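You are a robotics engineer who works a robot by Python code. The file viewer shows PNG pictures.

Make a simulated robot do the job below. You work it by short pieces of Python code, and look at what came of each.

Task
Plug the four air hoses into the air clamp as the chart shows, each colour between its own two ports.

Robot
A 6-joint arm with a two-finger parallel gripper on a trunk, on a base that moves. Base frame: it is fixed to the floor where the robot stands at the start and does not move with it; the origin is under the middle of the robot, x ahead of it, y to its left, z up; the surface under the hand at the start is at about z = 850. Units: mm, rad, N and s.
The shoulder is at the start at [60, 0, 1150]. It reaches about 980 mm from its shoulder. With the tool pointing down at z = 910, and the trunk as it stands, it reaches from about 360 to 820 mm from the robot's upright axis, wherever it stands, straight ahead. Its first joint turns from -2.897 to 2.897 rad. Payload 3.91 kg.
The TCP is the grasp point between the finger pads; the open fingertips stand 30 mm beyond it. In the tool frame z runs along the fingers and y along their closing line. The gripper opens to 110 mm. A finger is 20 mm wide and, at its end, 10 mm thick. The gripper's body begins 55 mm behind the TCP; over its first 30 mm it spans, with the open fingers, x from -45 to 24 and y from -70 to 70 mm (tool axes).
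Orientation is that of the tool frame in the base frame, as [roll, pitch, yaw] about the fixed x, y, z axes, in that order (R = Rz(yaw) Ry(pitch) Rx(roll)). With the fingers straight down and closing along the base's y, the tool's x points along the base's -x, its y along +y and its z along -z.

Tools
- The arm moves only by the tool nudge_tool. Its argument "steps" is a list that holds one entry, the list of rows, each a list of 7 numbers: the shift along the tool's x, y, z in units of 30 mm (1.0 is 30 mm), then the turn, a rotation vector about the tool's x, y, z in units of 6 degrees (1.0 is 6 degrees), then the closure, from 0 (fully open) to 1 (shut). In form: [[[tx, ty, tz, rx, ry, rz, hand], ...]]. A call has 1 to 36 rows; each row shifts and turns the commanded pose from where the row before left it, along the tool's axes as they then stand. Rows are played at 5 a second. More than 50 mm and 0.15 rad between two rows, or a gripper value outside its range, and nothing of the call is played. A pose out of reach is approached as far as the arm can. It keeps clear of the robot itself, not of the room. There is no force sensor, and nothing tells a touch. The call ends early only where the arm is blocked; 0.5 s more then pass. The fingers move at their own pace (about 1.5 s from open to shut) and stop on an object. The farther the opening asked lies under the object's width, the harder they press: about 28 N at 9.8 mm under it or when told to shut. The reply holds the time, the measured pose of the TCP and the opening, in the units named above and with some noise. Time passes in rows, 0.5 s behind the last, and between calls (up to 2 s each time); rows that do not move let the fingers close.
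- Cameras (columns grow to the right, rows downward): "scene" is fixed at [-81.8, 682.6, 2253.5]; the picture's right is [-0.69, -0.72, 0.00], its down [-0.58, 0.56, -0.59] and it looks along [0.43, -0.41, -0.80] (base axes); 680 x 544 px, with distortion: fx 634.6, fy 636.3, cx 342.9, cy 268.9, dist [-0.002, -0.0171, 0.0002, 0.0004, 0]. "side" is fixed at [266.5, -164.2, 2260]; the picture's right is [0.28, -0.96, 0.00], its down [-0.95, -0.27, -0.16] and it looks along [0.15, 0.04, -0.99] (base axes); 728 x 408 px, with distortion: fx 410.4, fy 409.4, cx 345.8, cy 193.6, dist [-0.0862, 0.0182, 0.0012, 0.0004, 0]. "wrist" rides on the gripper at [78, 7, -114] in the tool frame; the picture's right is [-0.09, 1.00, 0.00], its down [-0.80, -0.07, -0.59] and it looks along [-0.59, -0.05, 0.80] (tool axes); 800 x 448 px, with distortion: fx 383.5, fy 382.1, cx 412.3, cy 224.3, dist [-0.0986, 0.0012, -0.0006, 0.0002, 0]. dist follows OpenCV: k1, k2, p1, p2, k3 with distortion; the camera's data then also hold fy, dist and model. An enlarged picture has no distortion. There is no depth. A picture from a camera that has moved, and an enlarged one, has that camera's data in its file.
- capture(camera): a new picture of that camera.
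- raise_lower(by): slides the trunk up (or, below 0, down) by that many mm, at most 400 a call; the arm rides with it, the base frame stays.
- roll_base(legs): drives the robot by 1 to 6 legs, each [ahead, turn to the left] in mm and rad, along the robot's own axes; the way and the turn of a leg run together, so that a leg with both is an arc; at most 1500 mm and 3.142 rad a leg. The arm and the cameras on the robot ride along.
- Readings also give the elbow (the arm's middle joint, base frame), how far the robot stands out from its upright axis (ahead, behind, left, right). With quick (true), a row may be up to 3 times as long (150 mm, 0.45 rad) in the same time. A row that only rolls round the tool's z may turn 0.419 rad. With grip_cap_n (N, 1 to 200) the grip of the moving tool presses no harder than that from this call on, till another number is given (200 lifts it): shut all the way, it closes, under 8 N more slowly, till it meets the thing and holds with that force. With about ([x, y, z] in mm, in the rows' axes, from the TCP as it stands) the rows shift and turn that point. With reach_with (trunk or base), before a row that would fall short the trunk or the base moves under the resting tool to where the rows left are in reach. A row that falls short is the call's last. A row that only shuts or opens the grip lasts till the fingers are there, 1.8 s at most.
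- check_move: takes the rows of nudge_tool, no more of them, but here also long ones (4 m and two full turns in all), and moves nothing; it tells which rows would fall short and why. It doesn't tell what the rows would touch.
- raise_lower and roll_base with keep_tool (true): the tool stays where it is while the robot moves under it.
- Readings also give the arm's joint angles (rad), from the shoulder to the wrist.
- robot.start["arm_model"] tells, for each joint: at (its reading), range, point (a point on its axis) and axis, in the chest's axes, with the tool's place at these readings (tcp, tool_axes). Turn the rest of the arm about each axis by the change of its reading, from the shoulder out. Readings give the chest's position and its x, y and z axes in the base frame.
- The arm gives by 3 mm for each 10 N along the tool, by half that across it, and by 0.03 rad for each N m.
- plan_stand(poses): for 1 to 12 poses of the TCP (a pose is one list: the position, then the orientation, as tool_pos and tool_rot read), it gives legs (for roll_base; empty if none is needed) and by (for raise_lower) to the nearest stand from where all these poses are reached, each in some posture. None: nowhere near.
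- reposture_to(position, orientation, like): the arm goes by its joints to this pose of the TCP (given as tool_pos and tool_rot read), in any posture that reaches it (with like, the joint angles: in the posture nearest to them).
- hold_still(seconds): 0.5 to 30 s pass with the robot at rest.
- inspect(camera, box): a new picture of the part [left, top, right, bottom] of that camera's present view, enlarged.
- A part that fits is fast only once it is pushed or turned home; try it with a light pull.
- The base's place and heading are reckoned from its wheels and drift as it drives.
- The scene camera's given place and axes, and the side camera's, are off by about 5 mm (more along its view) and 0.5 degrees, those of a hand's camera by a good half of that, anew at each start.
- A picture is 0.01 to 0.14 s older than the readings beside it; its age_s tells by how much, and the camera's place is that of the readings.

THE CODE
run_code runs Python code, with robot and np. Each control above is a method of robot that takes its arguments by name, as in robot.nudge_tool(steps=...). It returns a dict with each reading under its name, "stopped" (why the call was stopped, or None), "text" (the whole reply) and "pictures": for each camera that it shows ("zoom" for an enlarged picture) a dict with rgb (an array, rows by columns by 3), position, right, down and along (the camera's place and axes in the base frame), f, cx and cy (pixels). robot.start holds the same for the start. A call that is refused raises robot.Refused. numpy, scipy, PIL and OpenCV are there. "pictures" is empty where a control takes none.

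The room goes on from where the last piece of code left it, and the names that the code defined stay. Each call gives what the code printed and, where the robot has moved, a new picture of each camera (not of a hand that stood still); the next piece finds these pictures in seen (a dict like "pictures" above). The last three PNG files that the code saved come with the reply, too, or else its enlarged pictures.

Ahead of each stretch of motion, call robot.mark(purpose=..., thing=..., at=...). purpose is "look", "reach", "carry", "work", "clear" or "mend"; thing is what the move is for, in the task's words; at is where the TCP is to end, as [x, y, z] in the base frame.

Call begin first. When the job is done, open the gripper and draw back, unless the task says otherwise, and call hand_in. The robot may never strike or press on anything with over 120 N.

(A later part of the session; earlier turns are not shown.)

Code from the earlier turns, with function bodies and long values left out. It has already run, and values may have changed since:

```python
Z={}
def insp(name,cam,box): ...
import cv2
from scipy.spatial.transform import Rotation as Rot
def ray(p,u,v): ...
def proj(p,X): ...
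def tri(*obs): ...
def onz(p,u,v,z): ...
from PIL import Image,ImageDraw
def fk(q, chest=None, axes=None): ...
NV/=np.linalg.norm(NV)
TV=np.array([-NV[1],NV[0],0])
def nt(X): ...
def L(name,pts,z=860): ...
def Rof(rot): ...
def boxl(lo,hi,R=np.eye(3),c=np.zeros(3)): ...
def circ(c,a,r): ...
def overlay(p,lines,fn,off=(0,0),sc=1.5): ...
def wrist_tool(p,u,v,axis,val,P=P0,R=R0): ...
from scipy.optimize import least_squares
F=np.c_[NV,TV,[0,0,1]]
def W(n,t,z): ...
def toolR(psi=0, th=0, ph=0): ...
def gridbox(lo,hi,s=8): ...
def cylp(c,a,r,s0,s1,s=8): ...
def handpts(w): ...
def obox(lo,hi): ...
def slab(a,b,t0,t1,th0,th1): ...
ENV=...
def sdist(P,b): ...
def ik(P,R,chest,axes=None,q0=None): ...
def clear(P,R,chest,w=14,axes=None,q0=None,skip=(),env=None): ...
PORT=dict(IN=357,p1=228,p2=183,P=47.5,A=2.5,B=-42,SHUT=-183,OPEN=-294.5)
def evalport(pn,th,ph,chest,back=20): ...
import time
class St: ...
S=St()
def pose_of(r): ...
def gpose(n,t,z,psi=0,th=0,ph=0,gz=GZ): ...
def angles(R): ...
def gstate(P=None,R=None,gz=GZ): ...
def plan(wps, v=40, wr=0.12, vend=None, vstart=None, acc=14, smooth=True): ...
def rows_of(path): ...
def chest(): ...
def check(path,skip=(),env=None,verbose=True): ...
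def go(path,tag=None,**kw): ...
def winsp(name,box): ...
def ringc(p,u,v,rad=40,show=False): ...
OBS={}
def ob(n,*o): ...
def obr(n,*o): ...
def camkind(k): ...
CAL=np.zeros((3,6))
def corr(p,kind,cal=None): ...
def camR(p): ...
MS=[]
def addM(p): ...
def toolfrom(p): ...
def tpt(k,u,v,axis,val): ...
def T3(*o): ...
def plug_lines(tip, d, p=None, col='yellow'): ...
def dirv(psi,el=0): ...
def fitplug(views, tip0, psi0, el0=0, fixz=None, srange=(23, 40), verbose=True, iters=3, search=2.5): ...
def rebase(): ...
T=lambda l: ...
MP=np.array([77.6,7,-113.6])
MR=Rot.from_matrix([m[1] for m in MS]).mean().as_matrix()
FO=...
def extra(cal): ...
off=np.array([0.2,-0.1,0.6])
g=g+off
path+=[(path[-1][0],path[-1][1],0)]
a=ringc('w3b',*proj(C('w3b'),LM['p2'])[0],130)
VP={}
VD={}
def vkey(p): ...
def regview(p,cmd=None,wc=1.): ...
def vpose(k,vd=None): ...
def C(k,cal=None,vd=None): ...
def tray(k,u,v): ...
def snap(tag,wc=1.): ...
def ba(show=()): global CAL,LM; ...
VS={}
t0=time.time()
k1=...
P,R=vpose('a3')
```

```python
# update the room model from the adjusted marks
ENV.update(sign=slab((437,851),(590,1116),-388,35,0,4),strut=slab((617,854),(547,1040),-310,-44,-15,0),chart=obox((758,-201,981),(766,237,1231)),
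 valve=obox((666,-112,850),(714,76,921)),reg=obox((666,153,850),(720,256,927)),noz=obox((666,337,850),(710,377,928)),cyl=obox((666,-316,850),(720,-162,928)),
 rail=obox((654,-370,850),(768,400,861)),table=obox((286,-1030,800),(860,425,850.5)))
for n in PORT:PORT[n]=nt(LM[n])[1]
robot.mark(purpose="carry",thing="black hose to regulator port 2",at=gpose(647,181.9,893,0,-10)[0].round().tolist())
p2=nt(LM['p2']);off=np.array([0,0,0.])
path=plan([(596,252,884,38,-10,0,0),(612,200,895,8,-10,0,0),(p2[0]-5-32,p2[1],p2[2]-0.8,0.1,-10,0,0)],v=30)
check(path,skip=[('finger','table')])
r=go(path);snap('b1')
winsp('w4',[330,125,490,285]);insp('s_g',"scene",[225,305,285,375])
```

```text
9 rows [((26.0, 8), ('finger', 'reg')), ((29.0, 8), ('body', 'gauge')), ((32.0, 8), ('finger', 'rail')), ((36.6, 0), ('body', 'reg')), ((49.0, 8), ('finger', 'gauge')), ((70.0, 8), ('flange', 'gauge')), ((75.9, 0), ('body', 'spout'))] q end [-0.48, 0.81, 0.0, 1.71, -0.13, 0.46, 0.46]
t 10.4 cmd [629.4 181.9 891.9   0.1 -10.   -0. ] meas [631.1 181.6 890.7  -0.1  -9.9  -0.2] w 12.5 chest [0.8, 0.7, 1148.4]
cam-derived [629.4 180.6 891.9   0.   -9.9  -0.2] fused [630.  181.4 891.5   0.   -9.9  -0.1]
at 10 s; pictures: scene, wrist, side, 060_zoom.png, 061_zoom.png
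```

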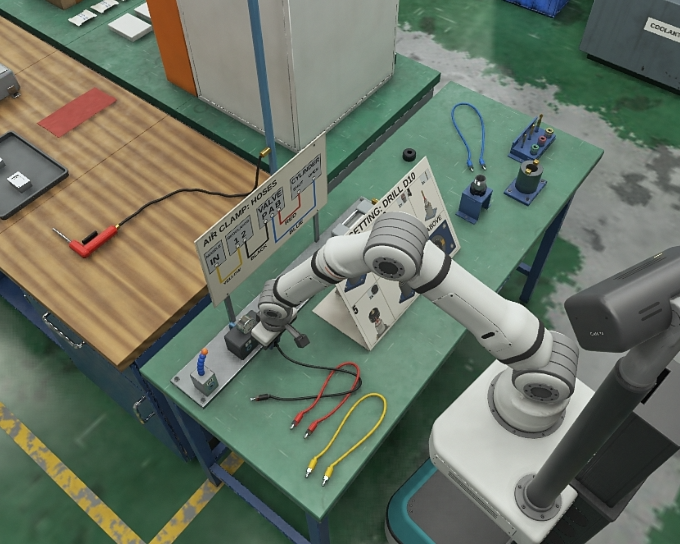

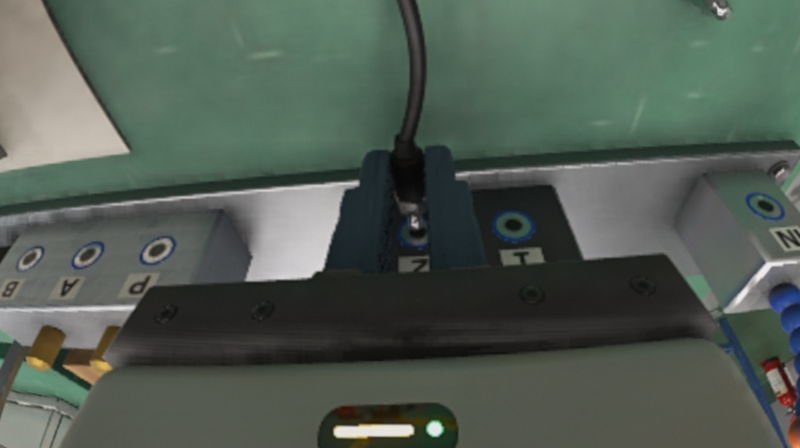

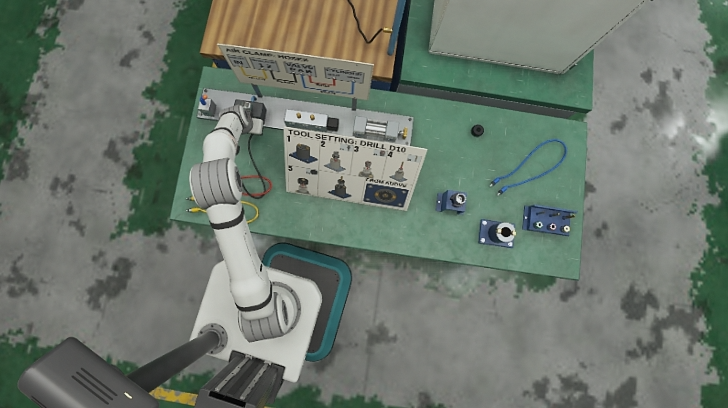

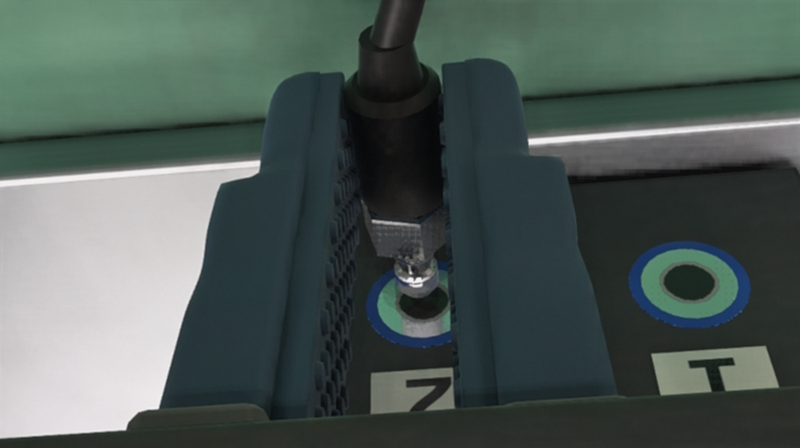

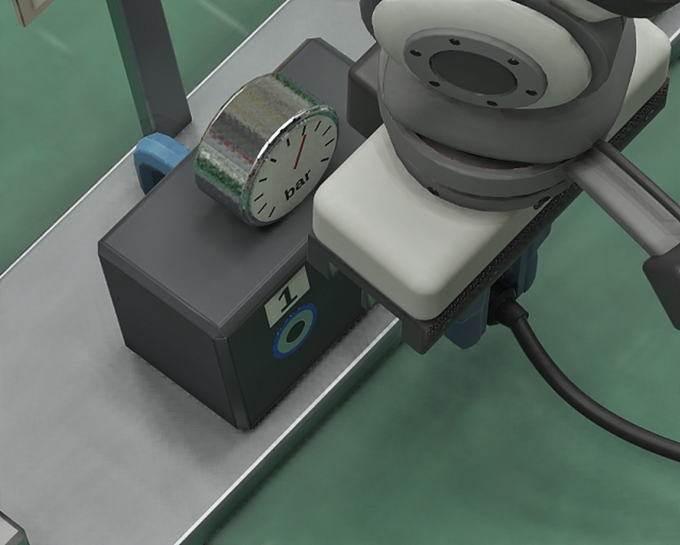

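```python
def ortho(c,X,u,v,half=16,res=0.1):
    g=np.arange(-half,half+1e-6,res);U,V=np.meshgrid(g,g);Pn=X+U.reshape(-1,1)*u+V.reshape(-1,1)*v
    uv=proj(c,Pn).astype(np.float32).reshape(len(g),len(g),2)
    return cv2.remap(c['rgb'],uv[...,0],uv[...,1],cv2.INTER_LINEAR)
def ringfit(k,X,ret=False):
    c=C(k);O=ortho(c,X,TV,np.array([0,0,1.])).astype(np.float32)
    b=cv2.GaussianBlur((O[...,2]-0.5*(O[...,0]+O[...,1]))/(O.sum(2)/3+30),(0,0),1.5)
    g=np.arange(-16,16.01,0.1);U,V=np.meshgrid(g[60:-60],g[60:-60]);rr=np.hypot(U,V)
    T_=(np.abs(rr-8.8)<0.9)*1.0;T2=((np.abs(rr-7.2)<0.6))*1.0;T_=T_/T_.sum()-T2/T2.sum()
    m=cv2.matchTemplate(b,T_.astype(np.float32),cv2.TM_CCORR);j=np.unravel_index(m.argmax(),m.shape);cen=np.array([j[1],j[0]])*0.1-6
    for it in range(2):
        pts=[];r=np.arange(6,12,0.05)
        for a in np.linspace(0,2*np.pi,72,endpoint=False):
            xy=((cen+np.outer(r,[np.cos(a),np.sin(a)])+16)*10).astype(np.float32)
            val=cv2.remap(b,xy[None,:,0],xy[None,:,1],cv2.INTER_LINEAR)[0];pk=val[(r>7.8)&(r<9.8)].max()
            lo=max(val[(r>6.3)&(r<7.0)].mean(),val[r>10.8].mean())
            if pk-lo<0.15:continue
            gr=np.gradient(cv2.GaussianBlur(val[None],(0,0),3)[0]);ri=r[np.argmax(np.where((r>6.8)&(r<8.8),gr,-9))];ro=r[np.argmin(np.where((r>8.8)&(r<10.8),gr,9))]
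            if 1.2<ro-ri<2.7:pts.append(cen+(ri+ro)/2*np.array([np.cos(a),np.sin(a)]))
        if len(pts)<20:return None
        pts=np.array(pts);s=least_squares(lambda x:np.linalg.norm(pts-x[:2],axis=1)-x[2],[*cen,8.8],loss='cauchy',f_scale=0.1);cen=s.x[:2]
    Xc=X+cen[0]*TV+[0,0,cen[1]]
    return proj(c,Xc)[0],cen,s.x[2],len(pts),np.median(np.abs(s.fun))
def seeports(tag,names,add=True):
    c=C(tag)
    for n in names:
        X=LM[n];uv=proj(c,X)[0];d=(X-c['position'])@c['along']
        if d<30 or not(8<uv[0]<792 and 8<uv[1]<440):print(n,'not in view');continue
        h=max(40,383/d*20);k=tag+'_'+n
        winsp(k,[max(0,int(uv[0]-h*1.6)),max(0,int(uv[1]-h)),min(800,int(uv[0]+h*1.6)),min(448,int(uv[1]+h))])
        a=ringfit(k,X)
        if a is None:print(n,'no ring');continue
        print(n,'off(t,z) %.2f %.2f r %.2f n %d e %.2f'%(*a[1],*a[2:]))
        if add and a[4]<0.15:ob(n,(k,*a[0]))
# redo the older ring marks with the better ring fit
for n in PORT:
    new=[]
    for k,u,v in OBS[n]:
        a=ringfit(k,LM[n]) if camkind(k)==2 else None
        if a is not None and a[4]<0.15:print(n,k,a[0]-(u,v),round(a[2],2),a[3]);new.append((k,*a[0]))
        else:new.append((k,u,v))
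    OBS[n]=new
seeports('b1',['IN','p1','p2','P','A','B'])
ba(list(PORT))
winsp('w4c',[350,125,470,245])
P,R=vpose('b1');tipT=np.array([-31.7,0,30.6]);dT=np.array([-.984,0,.179]);c=C('w4c')
overlay(c,plug_lines(P+R@tipT,R@dT,c,'cyan')+[(circ(LM['p2'],NV,r),'red') for r in(4,9.7)],'o1.png')
print('tip',nt(P+R@tipT),'dir',nt(R@dT)*100)
```

```text
IN w0b [-0.4 -0.3] 8.97 67
IN w1b [ 0.2 -0.4] 8.96 72
p1 w0b [-0.2 -0.4] 9.27 56
p1 w1b [ 0.3 -0.4] 9.25 72
p1 w2b [ 1.5 -0.8] 9.1 72
p2 w0b [-0.2 -0.4] 9.22 44
p2 w2b [ 2.3 -0.8] 9.08 72
p2 w3b [ 6.2 -2.4] 9.01 72
P w1a [ 0.3 -0.3] 9.01 72
A w1a [ 0.6 -0.2] 8.98 72
IN off(t,z) 1.48 -0.79 r 9.03 n 72 e 0.02
p1 off(t,z) 0.70 -0.94 r 9.08 n 72 e 0.02
p2 off(t,z) 0.33 -0.96 r 9.10 n 38 e 0.03
P off(t,z) -0.60 -1.10 r 9.07 n 72 e 0.03
A off(t,z) -0.91 -1.13 r 9.08 n 72 e 0.03
B off(t,z) -1.42 -1.17 r 9.12 n 71 e 0.04
cal [ 1.   0.3  2.  -1.7 -0.3  1. ] cost 14.0
IN [666.1 357.2 892.6]
p1 [665.9 227.3 892.6]
p2 [665.9 182.4 892.6]
P [665.7  47.5 892.6]
A [665.7   2.5 892.6]
B [665.6 -42.3 892.6]
SHUT [ 665.5 -182.3  892.6]
OPEN [ 665.4 -292.1  892.6]
outliers []
tip [662.3 181.4 892.4] dir [100.    0.1  -0.6]
at 10 s; pictures: o1.png
```

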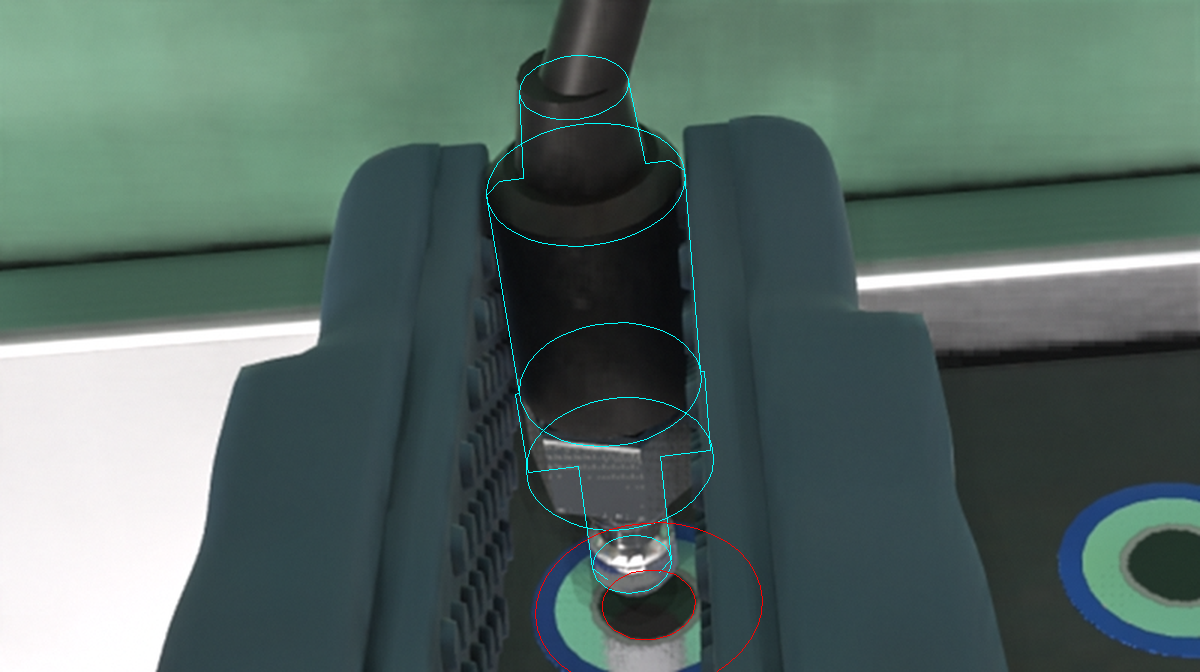

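```python
robot.mark(purpose="work",thing="push black hose into regulator port 2",at=gpose(647.5,182.9,892,0,-10)[0].round().tolist())
g=gstate()
def line(g,steps,w=0):return [(*gpose(*(g+np.r_[s,0,0,0])),w) for s in steps]
path=line(g,[(1,1,0.1),(2.5,1,0.1),(5,1,0.1),(8,1,0.1),(11,1,0.1),(14,1,0.1),(16.5,1,0.1),(18,1,0.1)])
r=go(path);snap('b2',0.01);VS[vkey(Z['b2'])]=[1,1,1,3,3,3]
seeports('b2',['IN','p1','P','A'])
ba(['p2'])
winsp('w5c',[350,125,470,245])
P,R=vpose('b2');c=C('w5c')
overlay(c,plug_lines(P+R@tipT,R@dT,c,'cyan')+[(circ(LM['p2'],NV,r),'red') for r in(4,9.7)],'o1.png')
print('G',gstate(P,R),'tip',nt(P+R@tipT),'dir',nt(R@dT)*100)
```

```text
t 12.3 cmd [647.4 182.9 892.    0.1 -10.   -0. ] meas [642.3 183.  893.    0.   -9.2  -0.1] w 12.5 chest [-1.0, -0.6, 1149.5]
cam-derived [642.6 181.7 891.1   0.1  -9.   -0. ] fused [642.5 182.4 892.1   0.1  -9.1  -0.1]
IN off(t,z) -0.27 0.26 r 8.96 n 72 e 0.04
p1 off(t,z) 0.22 0.03 r 9.01 n 72 e 0.03
P off(t,z) 0.33 -0.32 r 9.01 n 72 e 0.04
A off(t,z) 0.30 -0.47 r 9.02 n 72 e 0.05
cal [ 1.   0.3  2.  -1.8 -0.3  0.8] cost 14.3
p2 [666.  182.4 892.5]
outliers []
G [642.3 182.1 892.3   0.1  -9.1  -0. ] tip [674.4 182.2 892.8] dir [100.    0.2  -2.1]
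at 13 s; pictures: scene, wrist, side, o1.png
```

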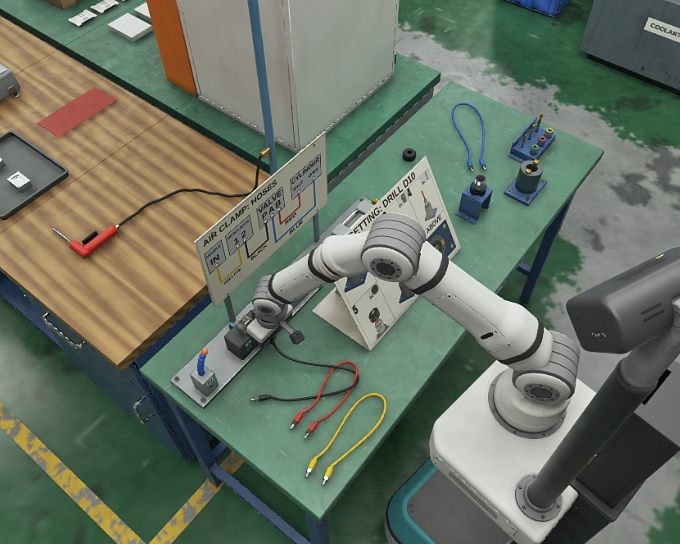

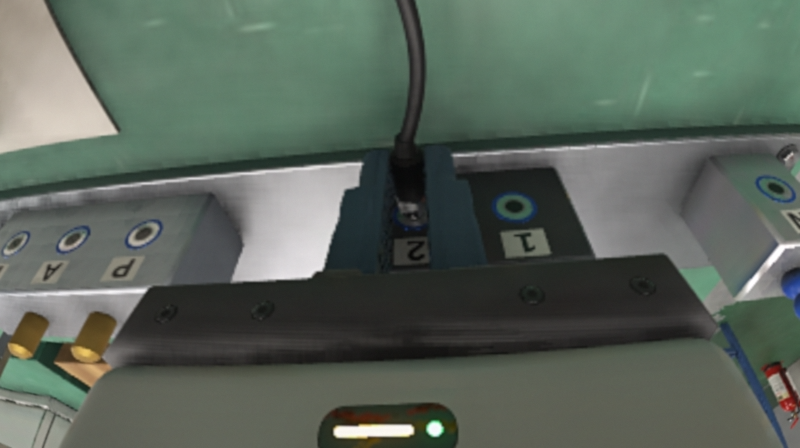

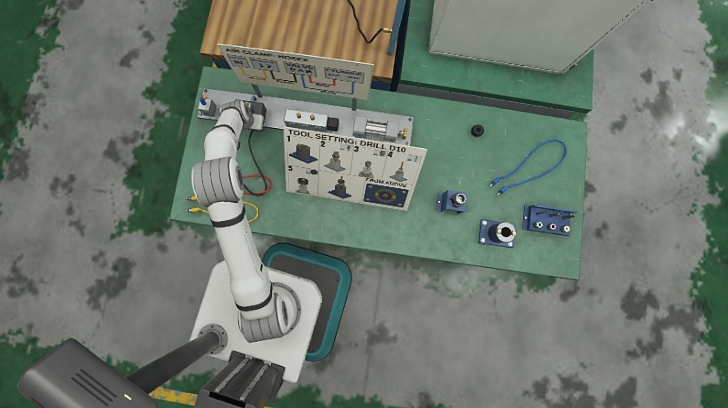

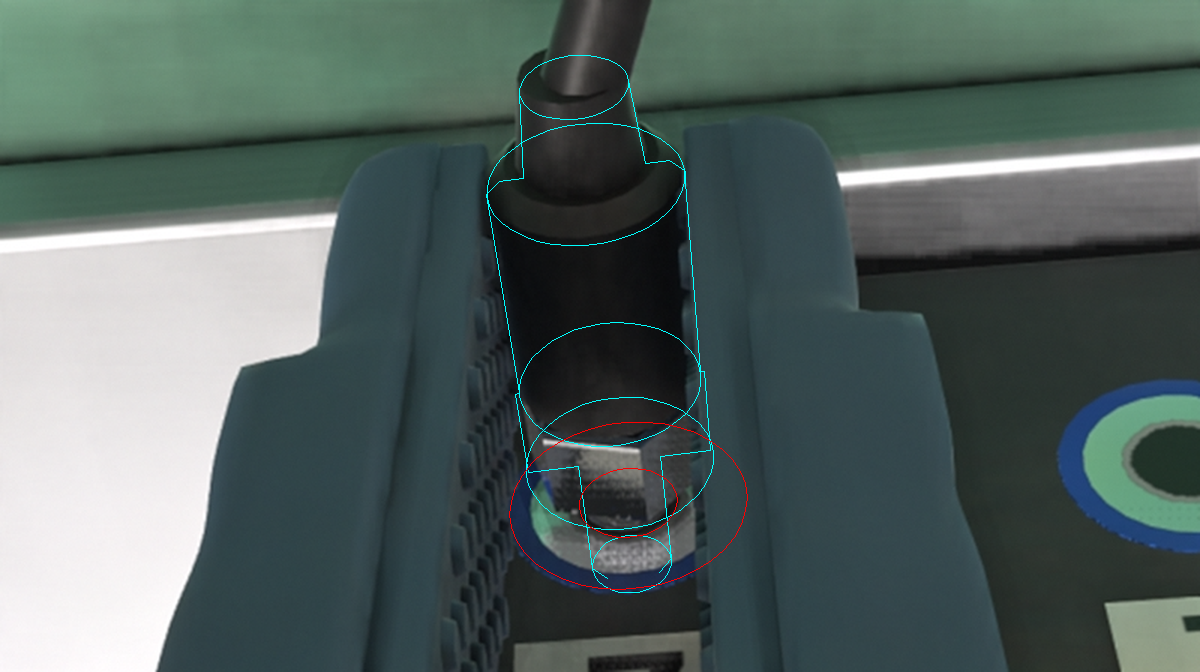

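```python
def relocate(tag,names,n_=None):
    # pose of this view from port rings alone (marks held fixed)
    c=C(tag);obs=[]
    for n in names:
        X=LM[n];uv=proj(c,X)[0];d=(X-c['position'])@c['along']
        if d<30 or not(8<uv[0]<792 and 8<uv[1]<440):continue
        h=max(40,383/d*20);k=tag+'_'+n
        winsp(k,[max(0,int(uv[0]-h*1.6)),max(0,int(uv[1]-h)),min(800,int(uv[0]+h*1.6)),min(448,int(uv[1]+h))])
        a=ringfit(k,X)
        if a is not None and a[4]<0.15:obs.append((k,X,a[0],n,a[2],a[3]))
    kk=vkey(Z[tag])
    def f(x):
        res=[x/np.array([.8,.8,.8,2,2,2])]
        for k,X,uv,*_ in obs:
            cc=C(k,None,{kk:x});res.append((proj(cc,X)[0]-uv)*((X-cc['position'])@cc['along'])/cc['f']/0.15)
        return np.concatenate(res)
    s=least_squares(f,np.zeros(6));VD[kk]=s.x
    print('rings',[(o[3],round(o[4],2),o[5]) for o in obs],'res',np.abs(s.fun[6:]).max().round(1) if obs else None,'G',gstate(*vpose(tag)))
def showplug(tag,pn,fn='o1.png'):
    winsp(tag+'c',[350,125,470,245]);P,R=vpose(tag);c=C(tag+'c')
    overlay(c,plug_lines(P+R@tipT,R@dT,c,'cyan')+[(circ(LM[pn],NV,r),'red') for r in(4,10)],fn)
    e=nt(P+R@tipT)-nt(LM[pn]);print('tip - port (n,t,z)',e,'dir',nt(R@dT)*100);return e
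g=gstate()
path=[(*gpose(*(g+[dn,0,0,0,dth,0])),0) for dn,dth in[(1.5,-0.3),(3,-0.5),(4.5,-0.7)]]
r=go(path);snap('b3',0.01);relocate('b3',['IN','p1','P','A']);showplug('b3','p2')
```

```text
t 13.5 cmd [651.9 182.9 892.    0.1 -10.7  -0. ] meas [647.7 181.7 891.8   0.2  -9.7   0.3] w 12.5 chest [-0.7, -0.6, 1149.4]
cam-derived [646.9 180.3 890.9   0.3  -9.9   0.2] fused [647.3 181.  891.3   0.2  -9.8   0.2]
rings [('IN', np.float64(8.96), 72), ('p1', np.float64(8.99), 72), ('P', np.float64(8.97), 72), ('A', np.float64(8.99), 72)] res 0.3 G [646.9 182.1 891.9   0.2  -9.8   0.2]
tip - port (n,t,z) [12.9 -0.2  0.3] dir [100.    0.4  -0.9]
at 14 s; pictures: scene, wrist, side, o1.png
```

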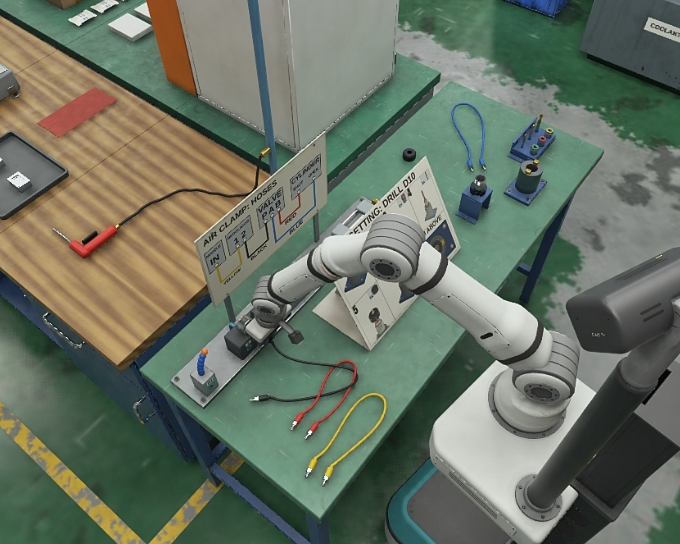

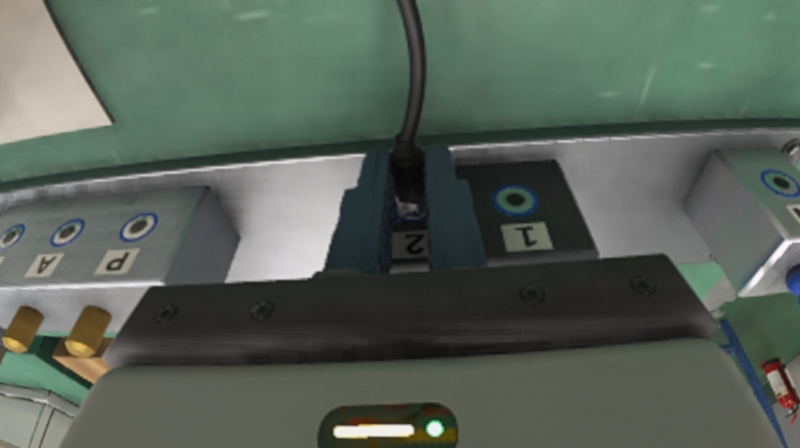

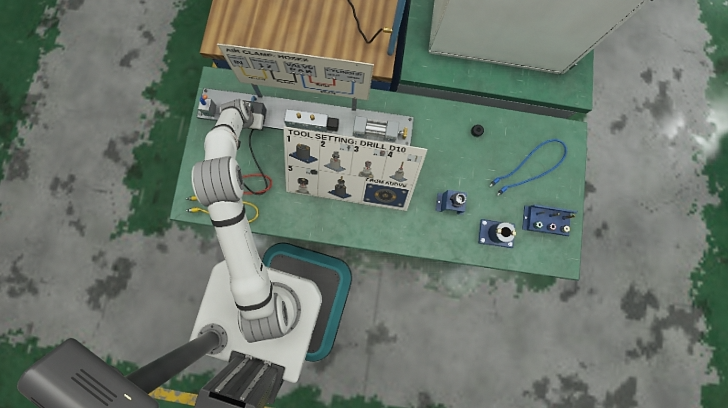

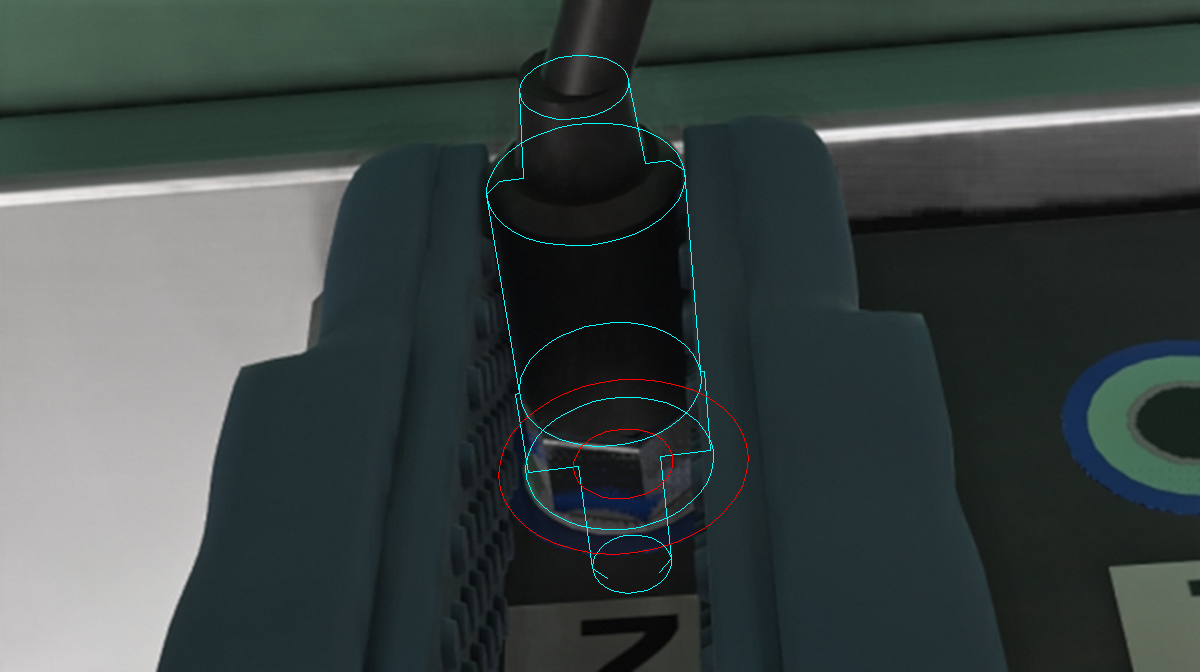

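```python
g=gstate()
path=[(*gpose(*(g+[dn,0,0,0,dth,0])),0) for dn,dth in[(1.3,-0.15),(2.5,-0.3)]]
r=go(path);snap('b4',0.01);relocate('b4',['IN','p1','P','A']);showplug('b4','p2')
```

```text
t 14.9 cmd [654.4 182.9 892.    0.1 -11.   -0. ] meas [648.3 181.7 891.8   0.2 -10.    0.1] w 12.5 chest [-1.8, 0.6, 1150.4]
cam-derived [648.4 181.9 892.1   0.3  -9.9   0.1] fused [648.4 181.8 892.    0.3 -10.    0.1]
rings [('IN', np.float64(8.89), 72), ('p1', np.float64(8.91), 72), ('P', np.float64(8.9), 72), ('A', np.float64(8.91), 72)] res 0.1 G [647.1 182.1 891.8   0.3 -10.    0.1]
tip - port (n,t,z) [13.1 -0.1  0.3] dir [100.    0.5  -0.6]
at 15 s; pictures: scene, wrist, side, o1.png
```

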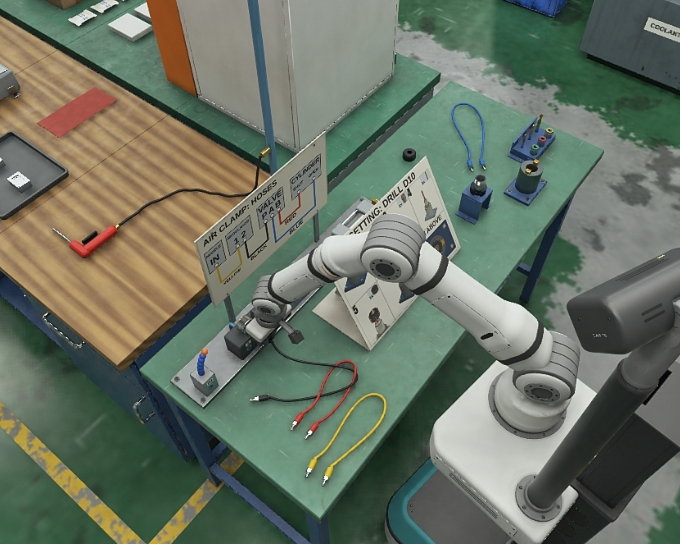

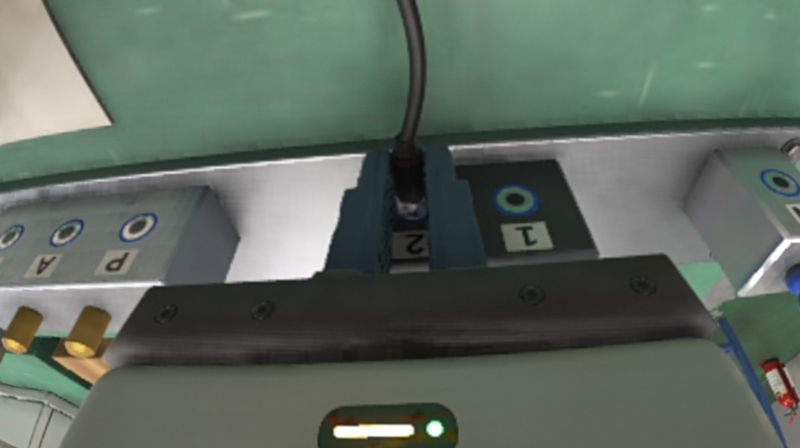

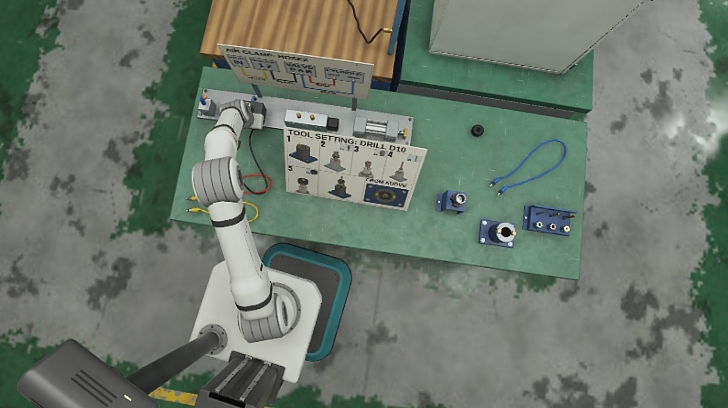

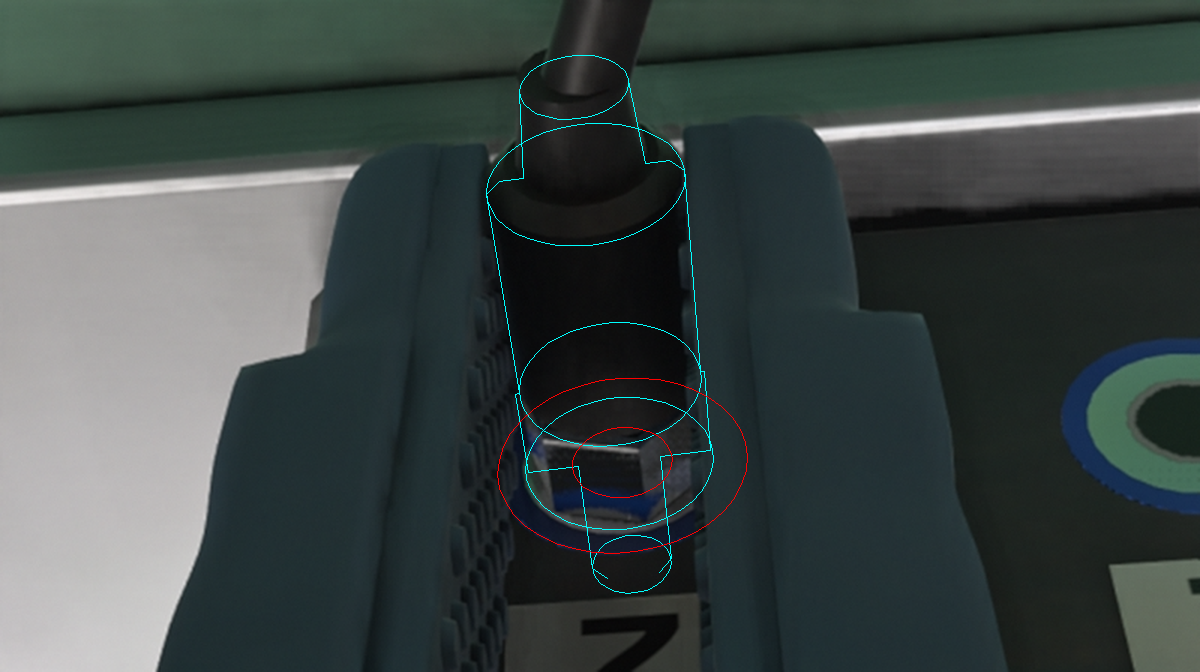

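```python
g=gstate()
path=[(*gpose(n,g[1],g[2],0.1,th,0),0) for n,th in[(650,-10.5),(646,-9.9),(643.5,-9.5)]]
r=go(path);snap('b5',0.01);relocate('b5',['IN','p1','P','A']);showplug('b5','p2')
insp('s_w','scene',[240,335,400,450]);insp('d_w','side',[195,135,300,215])
```

```text
t 15.8 cmd [643.5 182.9 892.    0.1  -9.5  -0. ] meas [648.2 181.8 891.8   0.2  -9.9   0.2] w 12.5 chest [0.5, 1.0, 1150.0]
cam-derived [646.6 181.4 892.    0.2  -9.9   0.2] fused [647.4 181.6 891.9   0.2  -9.9   0.2]
rings [('IN', np.float64(8.97), 72), ('p1', np.float64(9.01), 72), ('P', np.float64(8.99), 72), ('A', np.float64(8.99), 72)] res 0.2 G [647.  182.2 891.9   0.2  -9.9   0.1]
tip - port (n,t,z) [13.  -0.1  0.3] dir [100.    0.3  -0.7]
at 16 s; pictures: scene, wrist, side, o1.png
```

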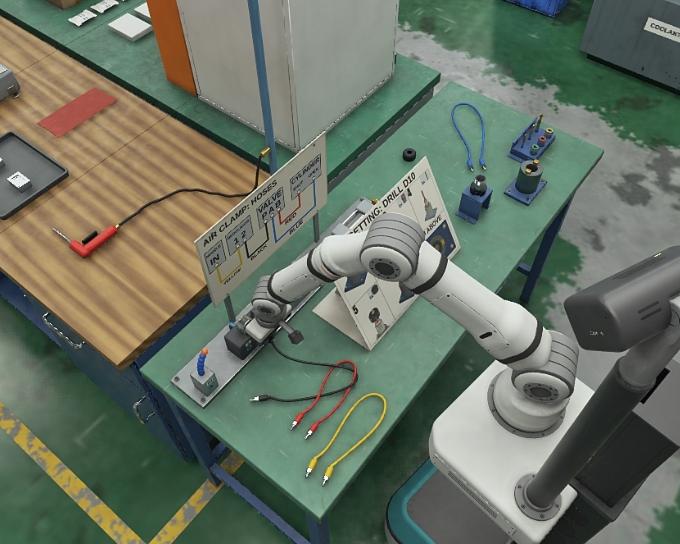

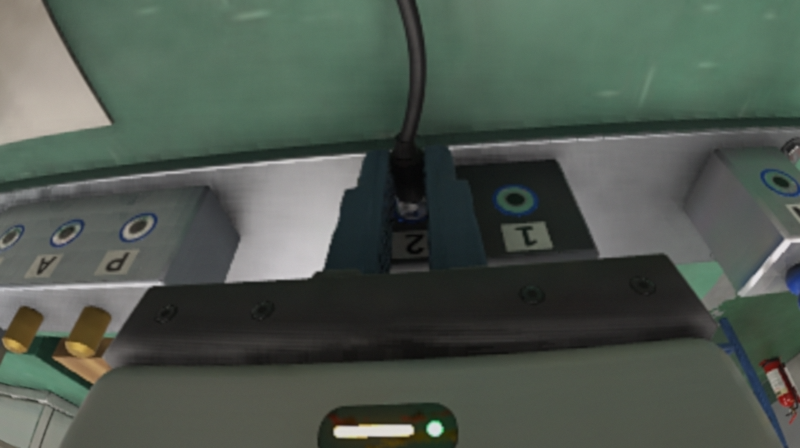

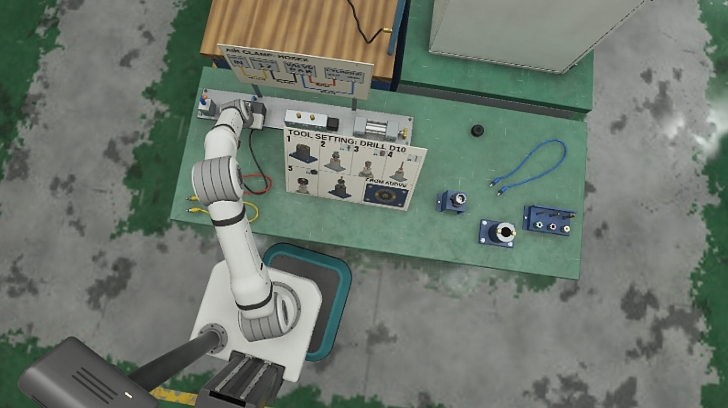

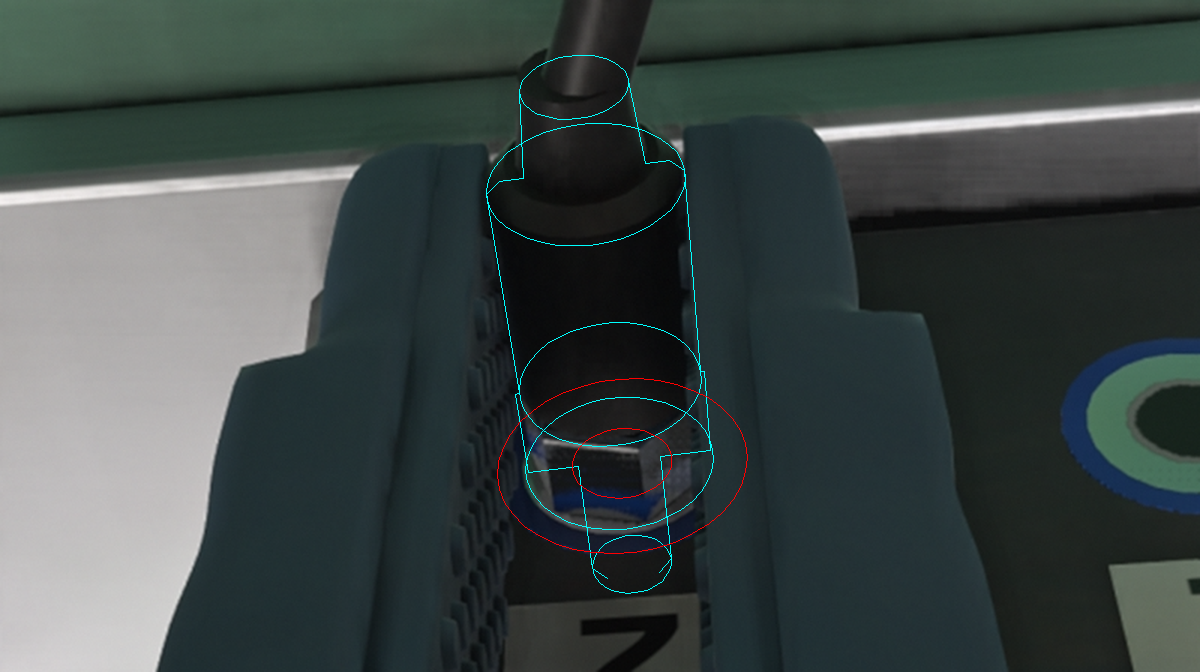

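```python
insp('s_w','scene',[245,335,395,450]);insp('d_w','side',[225,150,300,205])
```

```text
at 16 s; pictures: 104_zoom.png, 105_zoom.png
```

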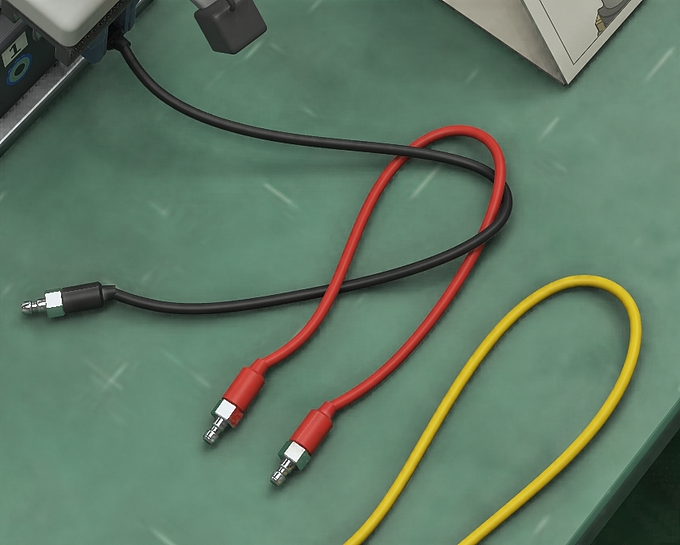

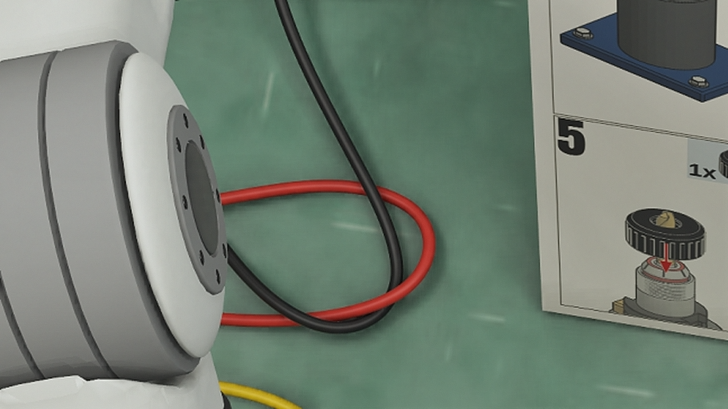

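```python
def curve(k,pts,z):return nt(np.array([onz(C(k),u,v,z) for u,v in pts]))
rd=[(345,186),(385,194),(410,208),(426,230),(429,250),(420,273),(397,294)]
bd=[(355,160),(372,192),(388,228),(396,262),(394,285),(385,305)]
rs=[(390,170),(415,146),(440,133),(465,130),(487,140),(499,160),(500,185)]
bs=[(380,148),(420,153),(460,161),(488,173),(505,190)]
for z in(854,860):
    print(z,'red d',curve('d_w',rd,z)[:,:2].tolist().__repr__()[:0]);print(curve('d_w',rd,z)[:,:2].T);print(curve('s_w',rs,z)[:,:2].T);print('black');print(curve('d_w',bd,z)[:,:2].T);print(curve('s_w',bs,z)[:,:2].T)
def topview(keys,n0,n1,t0,t1,z=854,res=0.25,fn='top.png',marks=(),grid=20):
    outs=[]
    for k in keys:
        c=C(k);nn=np.arange(n1,n0,-res);tt=np.arange(t1,t0,-res);Tg,Ng=np.meshgrid(tt,nn)
        X=Ng.reshape(-1,1)*NV+Tg.reshape(-1,1)*TV+[0,0,z];uv=proj(c,X).astype(np.float32).reshape(*Ng.shape,2)
        im=Image.fromarray(cv2.remap(c['rgb'],uv[...,0],uv[...,1],cv2.INTER_LINEAR));d=ImageDraw.Draw(im)
        for n in np.arange(np.ceil(n0/grid)*grid,n1,grid):
            d.text((2,(n1-n)/res-5),str(int(n)),fill='white')
            for t in np.arange(np.ceil(t0/grid)*grid,t1,grid):d.point([((t1-t)/res+a,(n1-n)/res+b) for a,b in[(0,0),(1,0),(-1,0),(0,1),(0,-1)]],fill='white')
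        for t in np.arange(np.ceil(t0/grid)*grid,t1,grid):d.text(((t1-t)/res-8,2),str(int(t)),fill='white')
        for m in marks:d.line([((t1-p[1])/res,(n1-p[0])/res) for p in m],fill='yellow')
        outs.append(np.array(im))
    Image.fromarray(np.hstack(outs)).save(fn)
topview(['s_w','d_w'],390,520,70,200,z=857)
```

```text
854 red d 
[[482.7 481.7 476.8 467.5 458.3 446.8 435.4]
 [138.2 118.9 106.   96.7  93.7  95.9 104.9]]
[[482.8 481.1 475.2 465.6 452.3 439.8 430.2]
 [136.5 116.7 102.1  92.2  89.7  95.3 107. ]]
black
[[495.7 481.7 465.8 450.4 439.4 429.4]
 [135.8 125.1 114.6 108.  107.  109.5]]
[[495.4 476.3 456.1 439.7 426.3]
 [129.4 118.4 108.8 105.2 107.7]]
860 red d 
[[481.7 480.7 475.8 466.6 457.4 446.  434.6]
 [136.8 117.6 104.8  95.5  92.4  94.7 103.6]]
[[480.7 479.1 473.3 463.6 450.5 438.  428.4]
 [138.8 119.2 104.6  94.7  92.2  97.8 109.4]]
black
[[494.7 480.7 464.9 449.5 438.6 428.6]
 [134.4 123.8 113.3 106.7 105.7 108.2]]
[[493.3 474.3 454.2 437.9 424.5]
 [131.8 120.8 111.3 107.7 110.2]]
at 16 s; pictures: top.png
```

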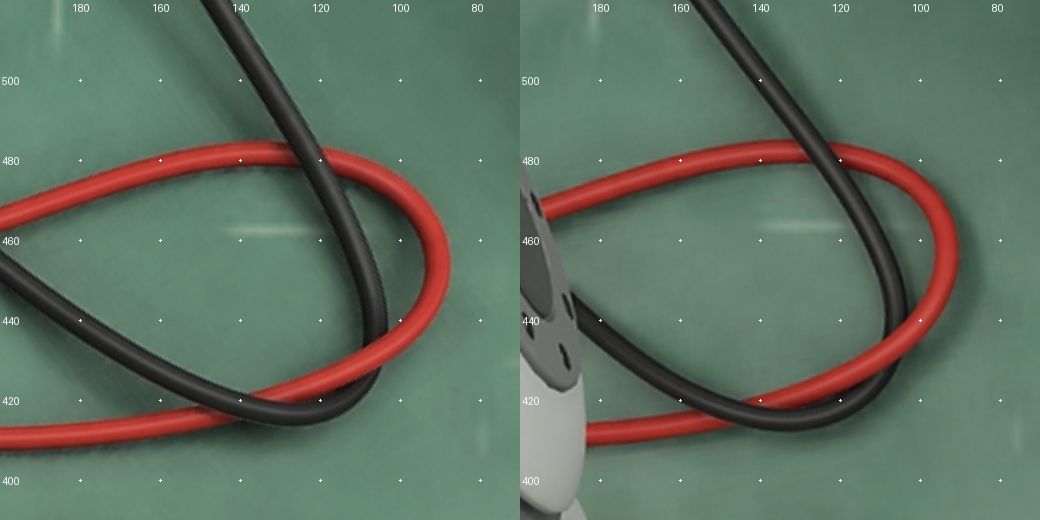

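```python
robot.mark(purpose="clear",thing="black hose, first plug",at=gpose(640,181,920,0,-10)[0].round().tolist())
g=gstate()
p_=gpose(647,182.4,892,0.1,-10,0)
go([(*p_,0),(*p_,24)])
robot.mark(purpose="reach",thing="red hose, loop woven into the black",at=gpose(464,92,856,21,0)[0].round().tolist())
path=plan([(640,182,916,0,-10,0,24),(560,150,925,10,-6,0,20),(464.5,92.5,886,21,0,0,16)],v=40)
check(path)
r=go(path);snap('c1')
winsp('w6',[330,40,500,210]);topview(['w6'],420,500,60,140,z=857,res=0.15)
```

```text
t 16.6 cmd [647.  182.4 892.    0.1 -10.   -0. ] meas [648.  180.6 891.2   0.3  -9.9   0.1] w 23.6 chest [-0.7, 0.2, 1150.4]
9 rows [((10.5, 0), ('finger', 'reg')), ((11.6, 8), ('body', 'sign')), ((29.3, 0), ('body', 'gauge')), ((31.5, 8), ('finger', 'table')), ((31.6, 0), ('finger', 'gauge')), ((34.3, 8), ('finger', 'sign')), ((40.3, 0), ('finger', 'rail'))] q end [-0.38, 0.62, 0.0, 2.19, -0.0, 0.33, -0.12]
t 19.0 cmd [464.5  92.5 886.   21.    0.   -0. ] meas [463.8  91.7 882.8  21.   -0.1  -0.2] w 15.4 chest [-0.8, 0.3, 1150.4]
cam-derived [464.3  91.9 883.4  21.1  -0.1  -0.1] fused [464.2  92.  884.1  21.   -0.   -0.1]
at 19 s; pictures: scene, wrist, side, top.png
```

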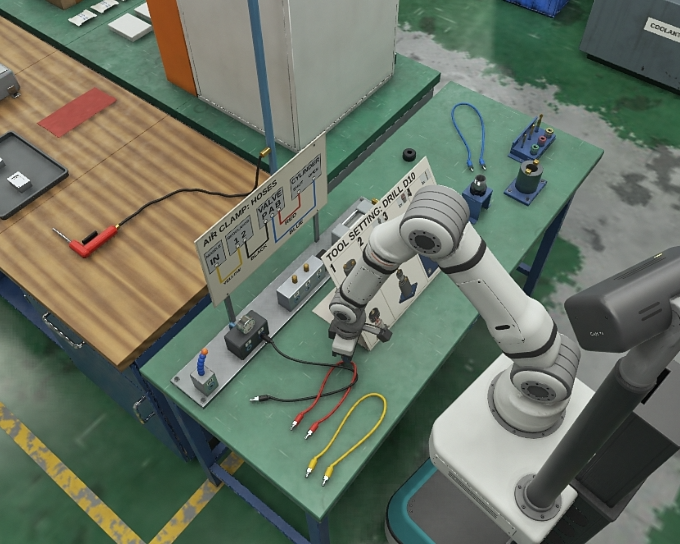

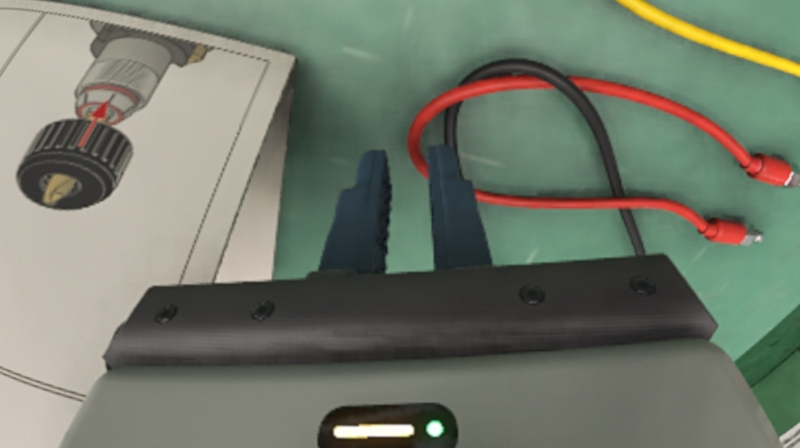

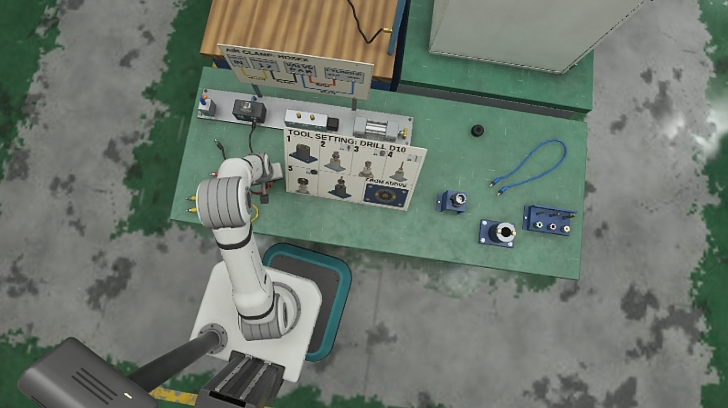

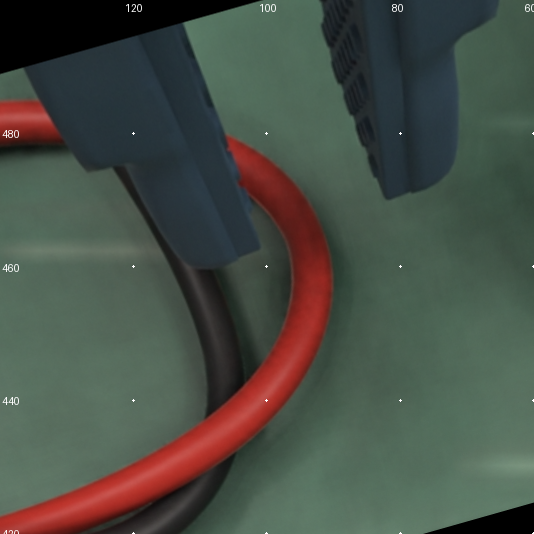

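```python
path=plan([(465.8,92.5,868,21,0,0,16),(465.8,92.3,857.8,21,0,0,16)],v=10,vend=2,acc=6)
r=go(path);snap('c2')
winsp('w7',[330,70,500,240])
```

```text
t 20.1 cmd [465.8  92.3 857.8  21.    0.   -0. ] meas [467.9  91.2 858.5  21.   -0.2  -0.3] w 15.3 chest [-0.7, -0.6, 1150.9]
cam-derived [465.   92.8 858.   21.1   0.   -0.3] fused [466.2  92.1 858.1  21.1  -0.1  -0.2]
at 20 s; pictures: scene, wrist, side, 113_zoom.png
```

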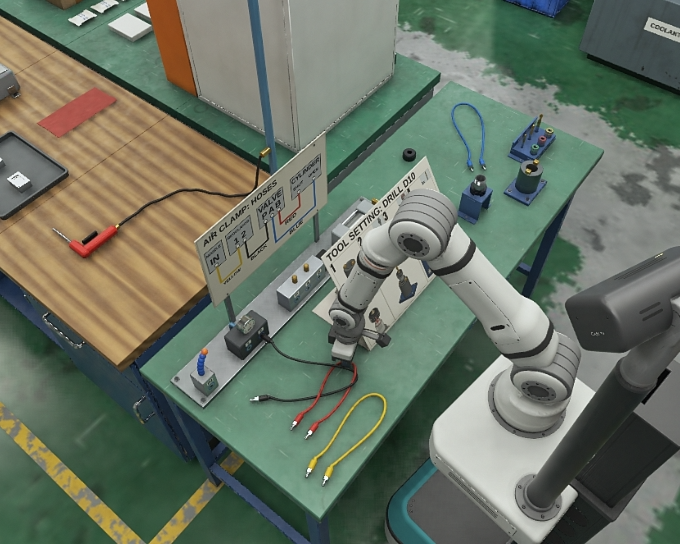

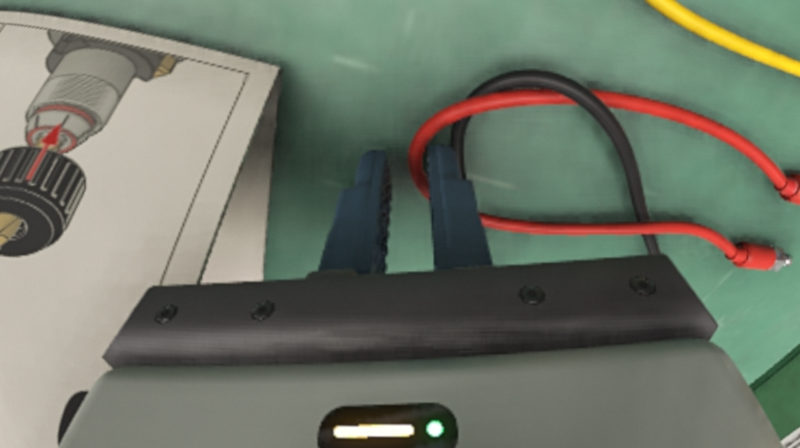

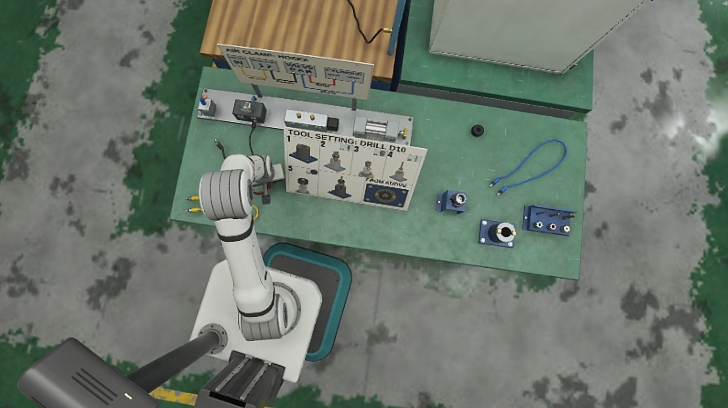

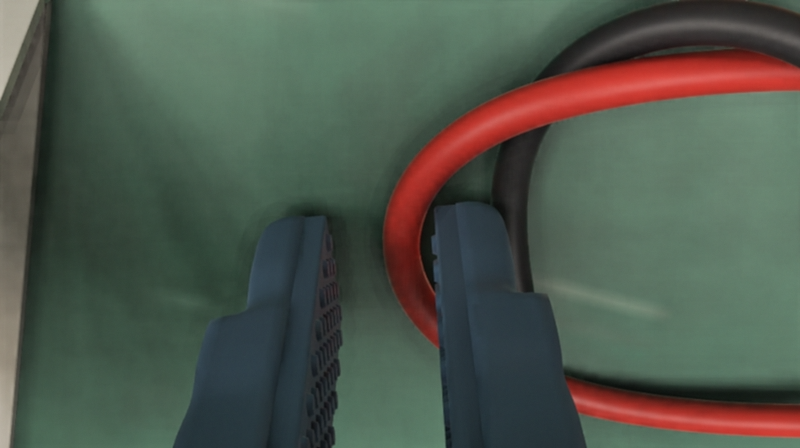

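```python
p_=gpose(465.8,92.3,856.5,21,0,0)
go([(*p_,16),(*p_,2.5)])
robot.mark(purpose="work",thing="draw the red hose out of the black one",at=gpose(385,-150,862,0,0)[0].round().tolist())
path=plan([(445,82,861,20,0,0,2.5),(412,50,862,14,0,0,2.5),(392,-25,862,5,0,0,2.5)],v=16,vend=6)
check(path,skip=[('finger','table')])
r=go(path);snap('c3')
insp('s_w','scene',[245,315,415,450])
```

```text
t 21.0 cmd [465.8  92.3 856.5  21.    0.   -0. ] meas [467.   93.7 859.4  21.   -0.3  -0.3] w 6.6 chest [-0.8, -0.4, 1150.8]
10 rows [((5.8, 0), ('body', 'sign')), ((12.8, 3), ('finger', 'sign')), ((41.8, 0), ('flange', 'sign')), ((66.0, 0), ('wrist', 'sign')), ((89.9, 0), ('body', 'table')), ((97.6, 0), ('cam', 'sign')), ((100.1, 1), ('body', 'strut'))] q end [-0.09, 0.61, 0.0, 2.43, 0.0, 0.1, -0.14]
t 23.4 cmd [392. -25. 862.   5.   0.  -0.] meas [392.6 -25.9 863.    4.9  -0.1  -0.1] w 6.0 chest [-0.2, -0.7, 1150.8]
cam-derived [391.6 -25.2 860.3   4.9  -0.   -0.1] fused [392.1 -25.4 861.8   5.   -0.   -0. ]
at 24 s; pictures: scene, wrist, side, 118_zoom.png
```

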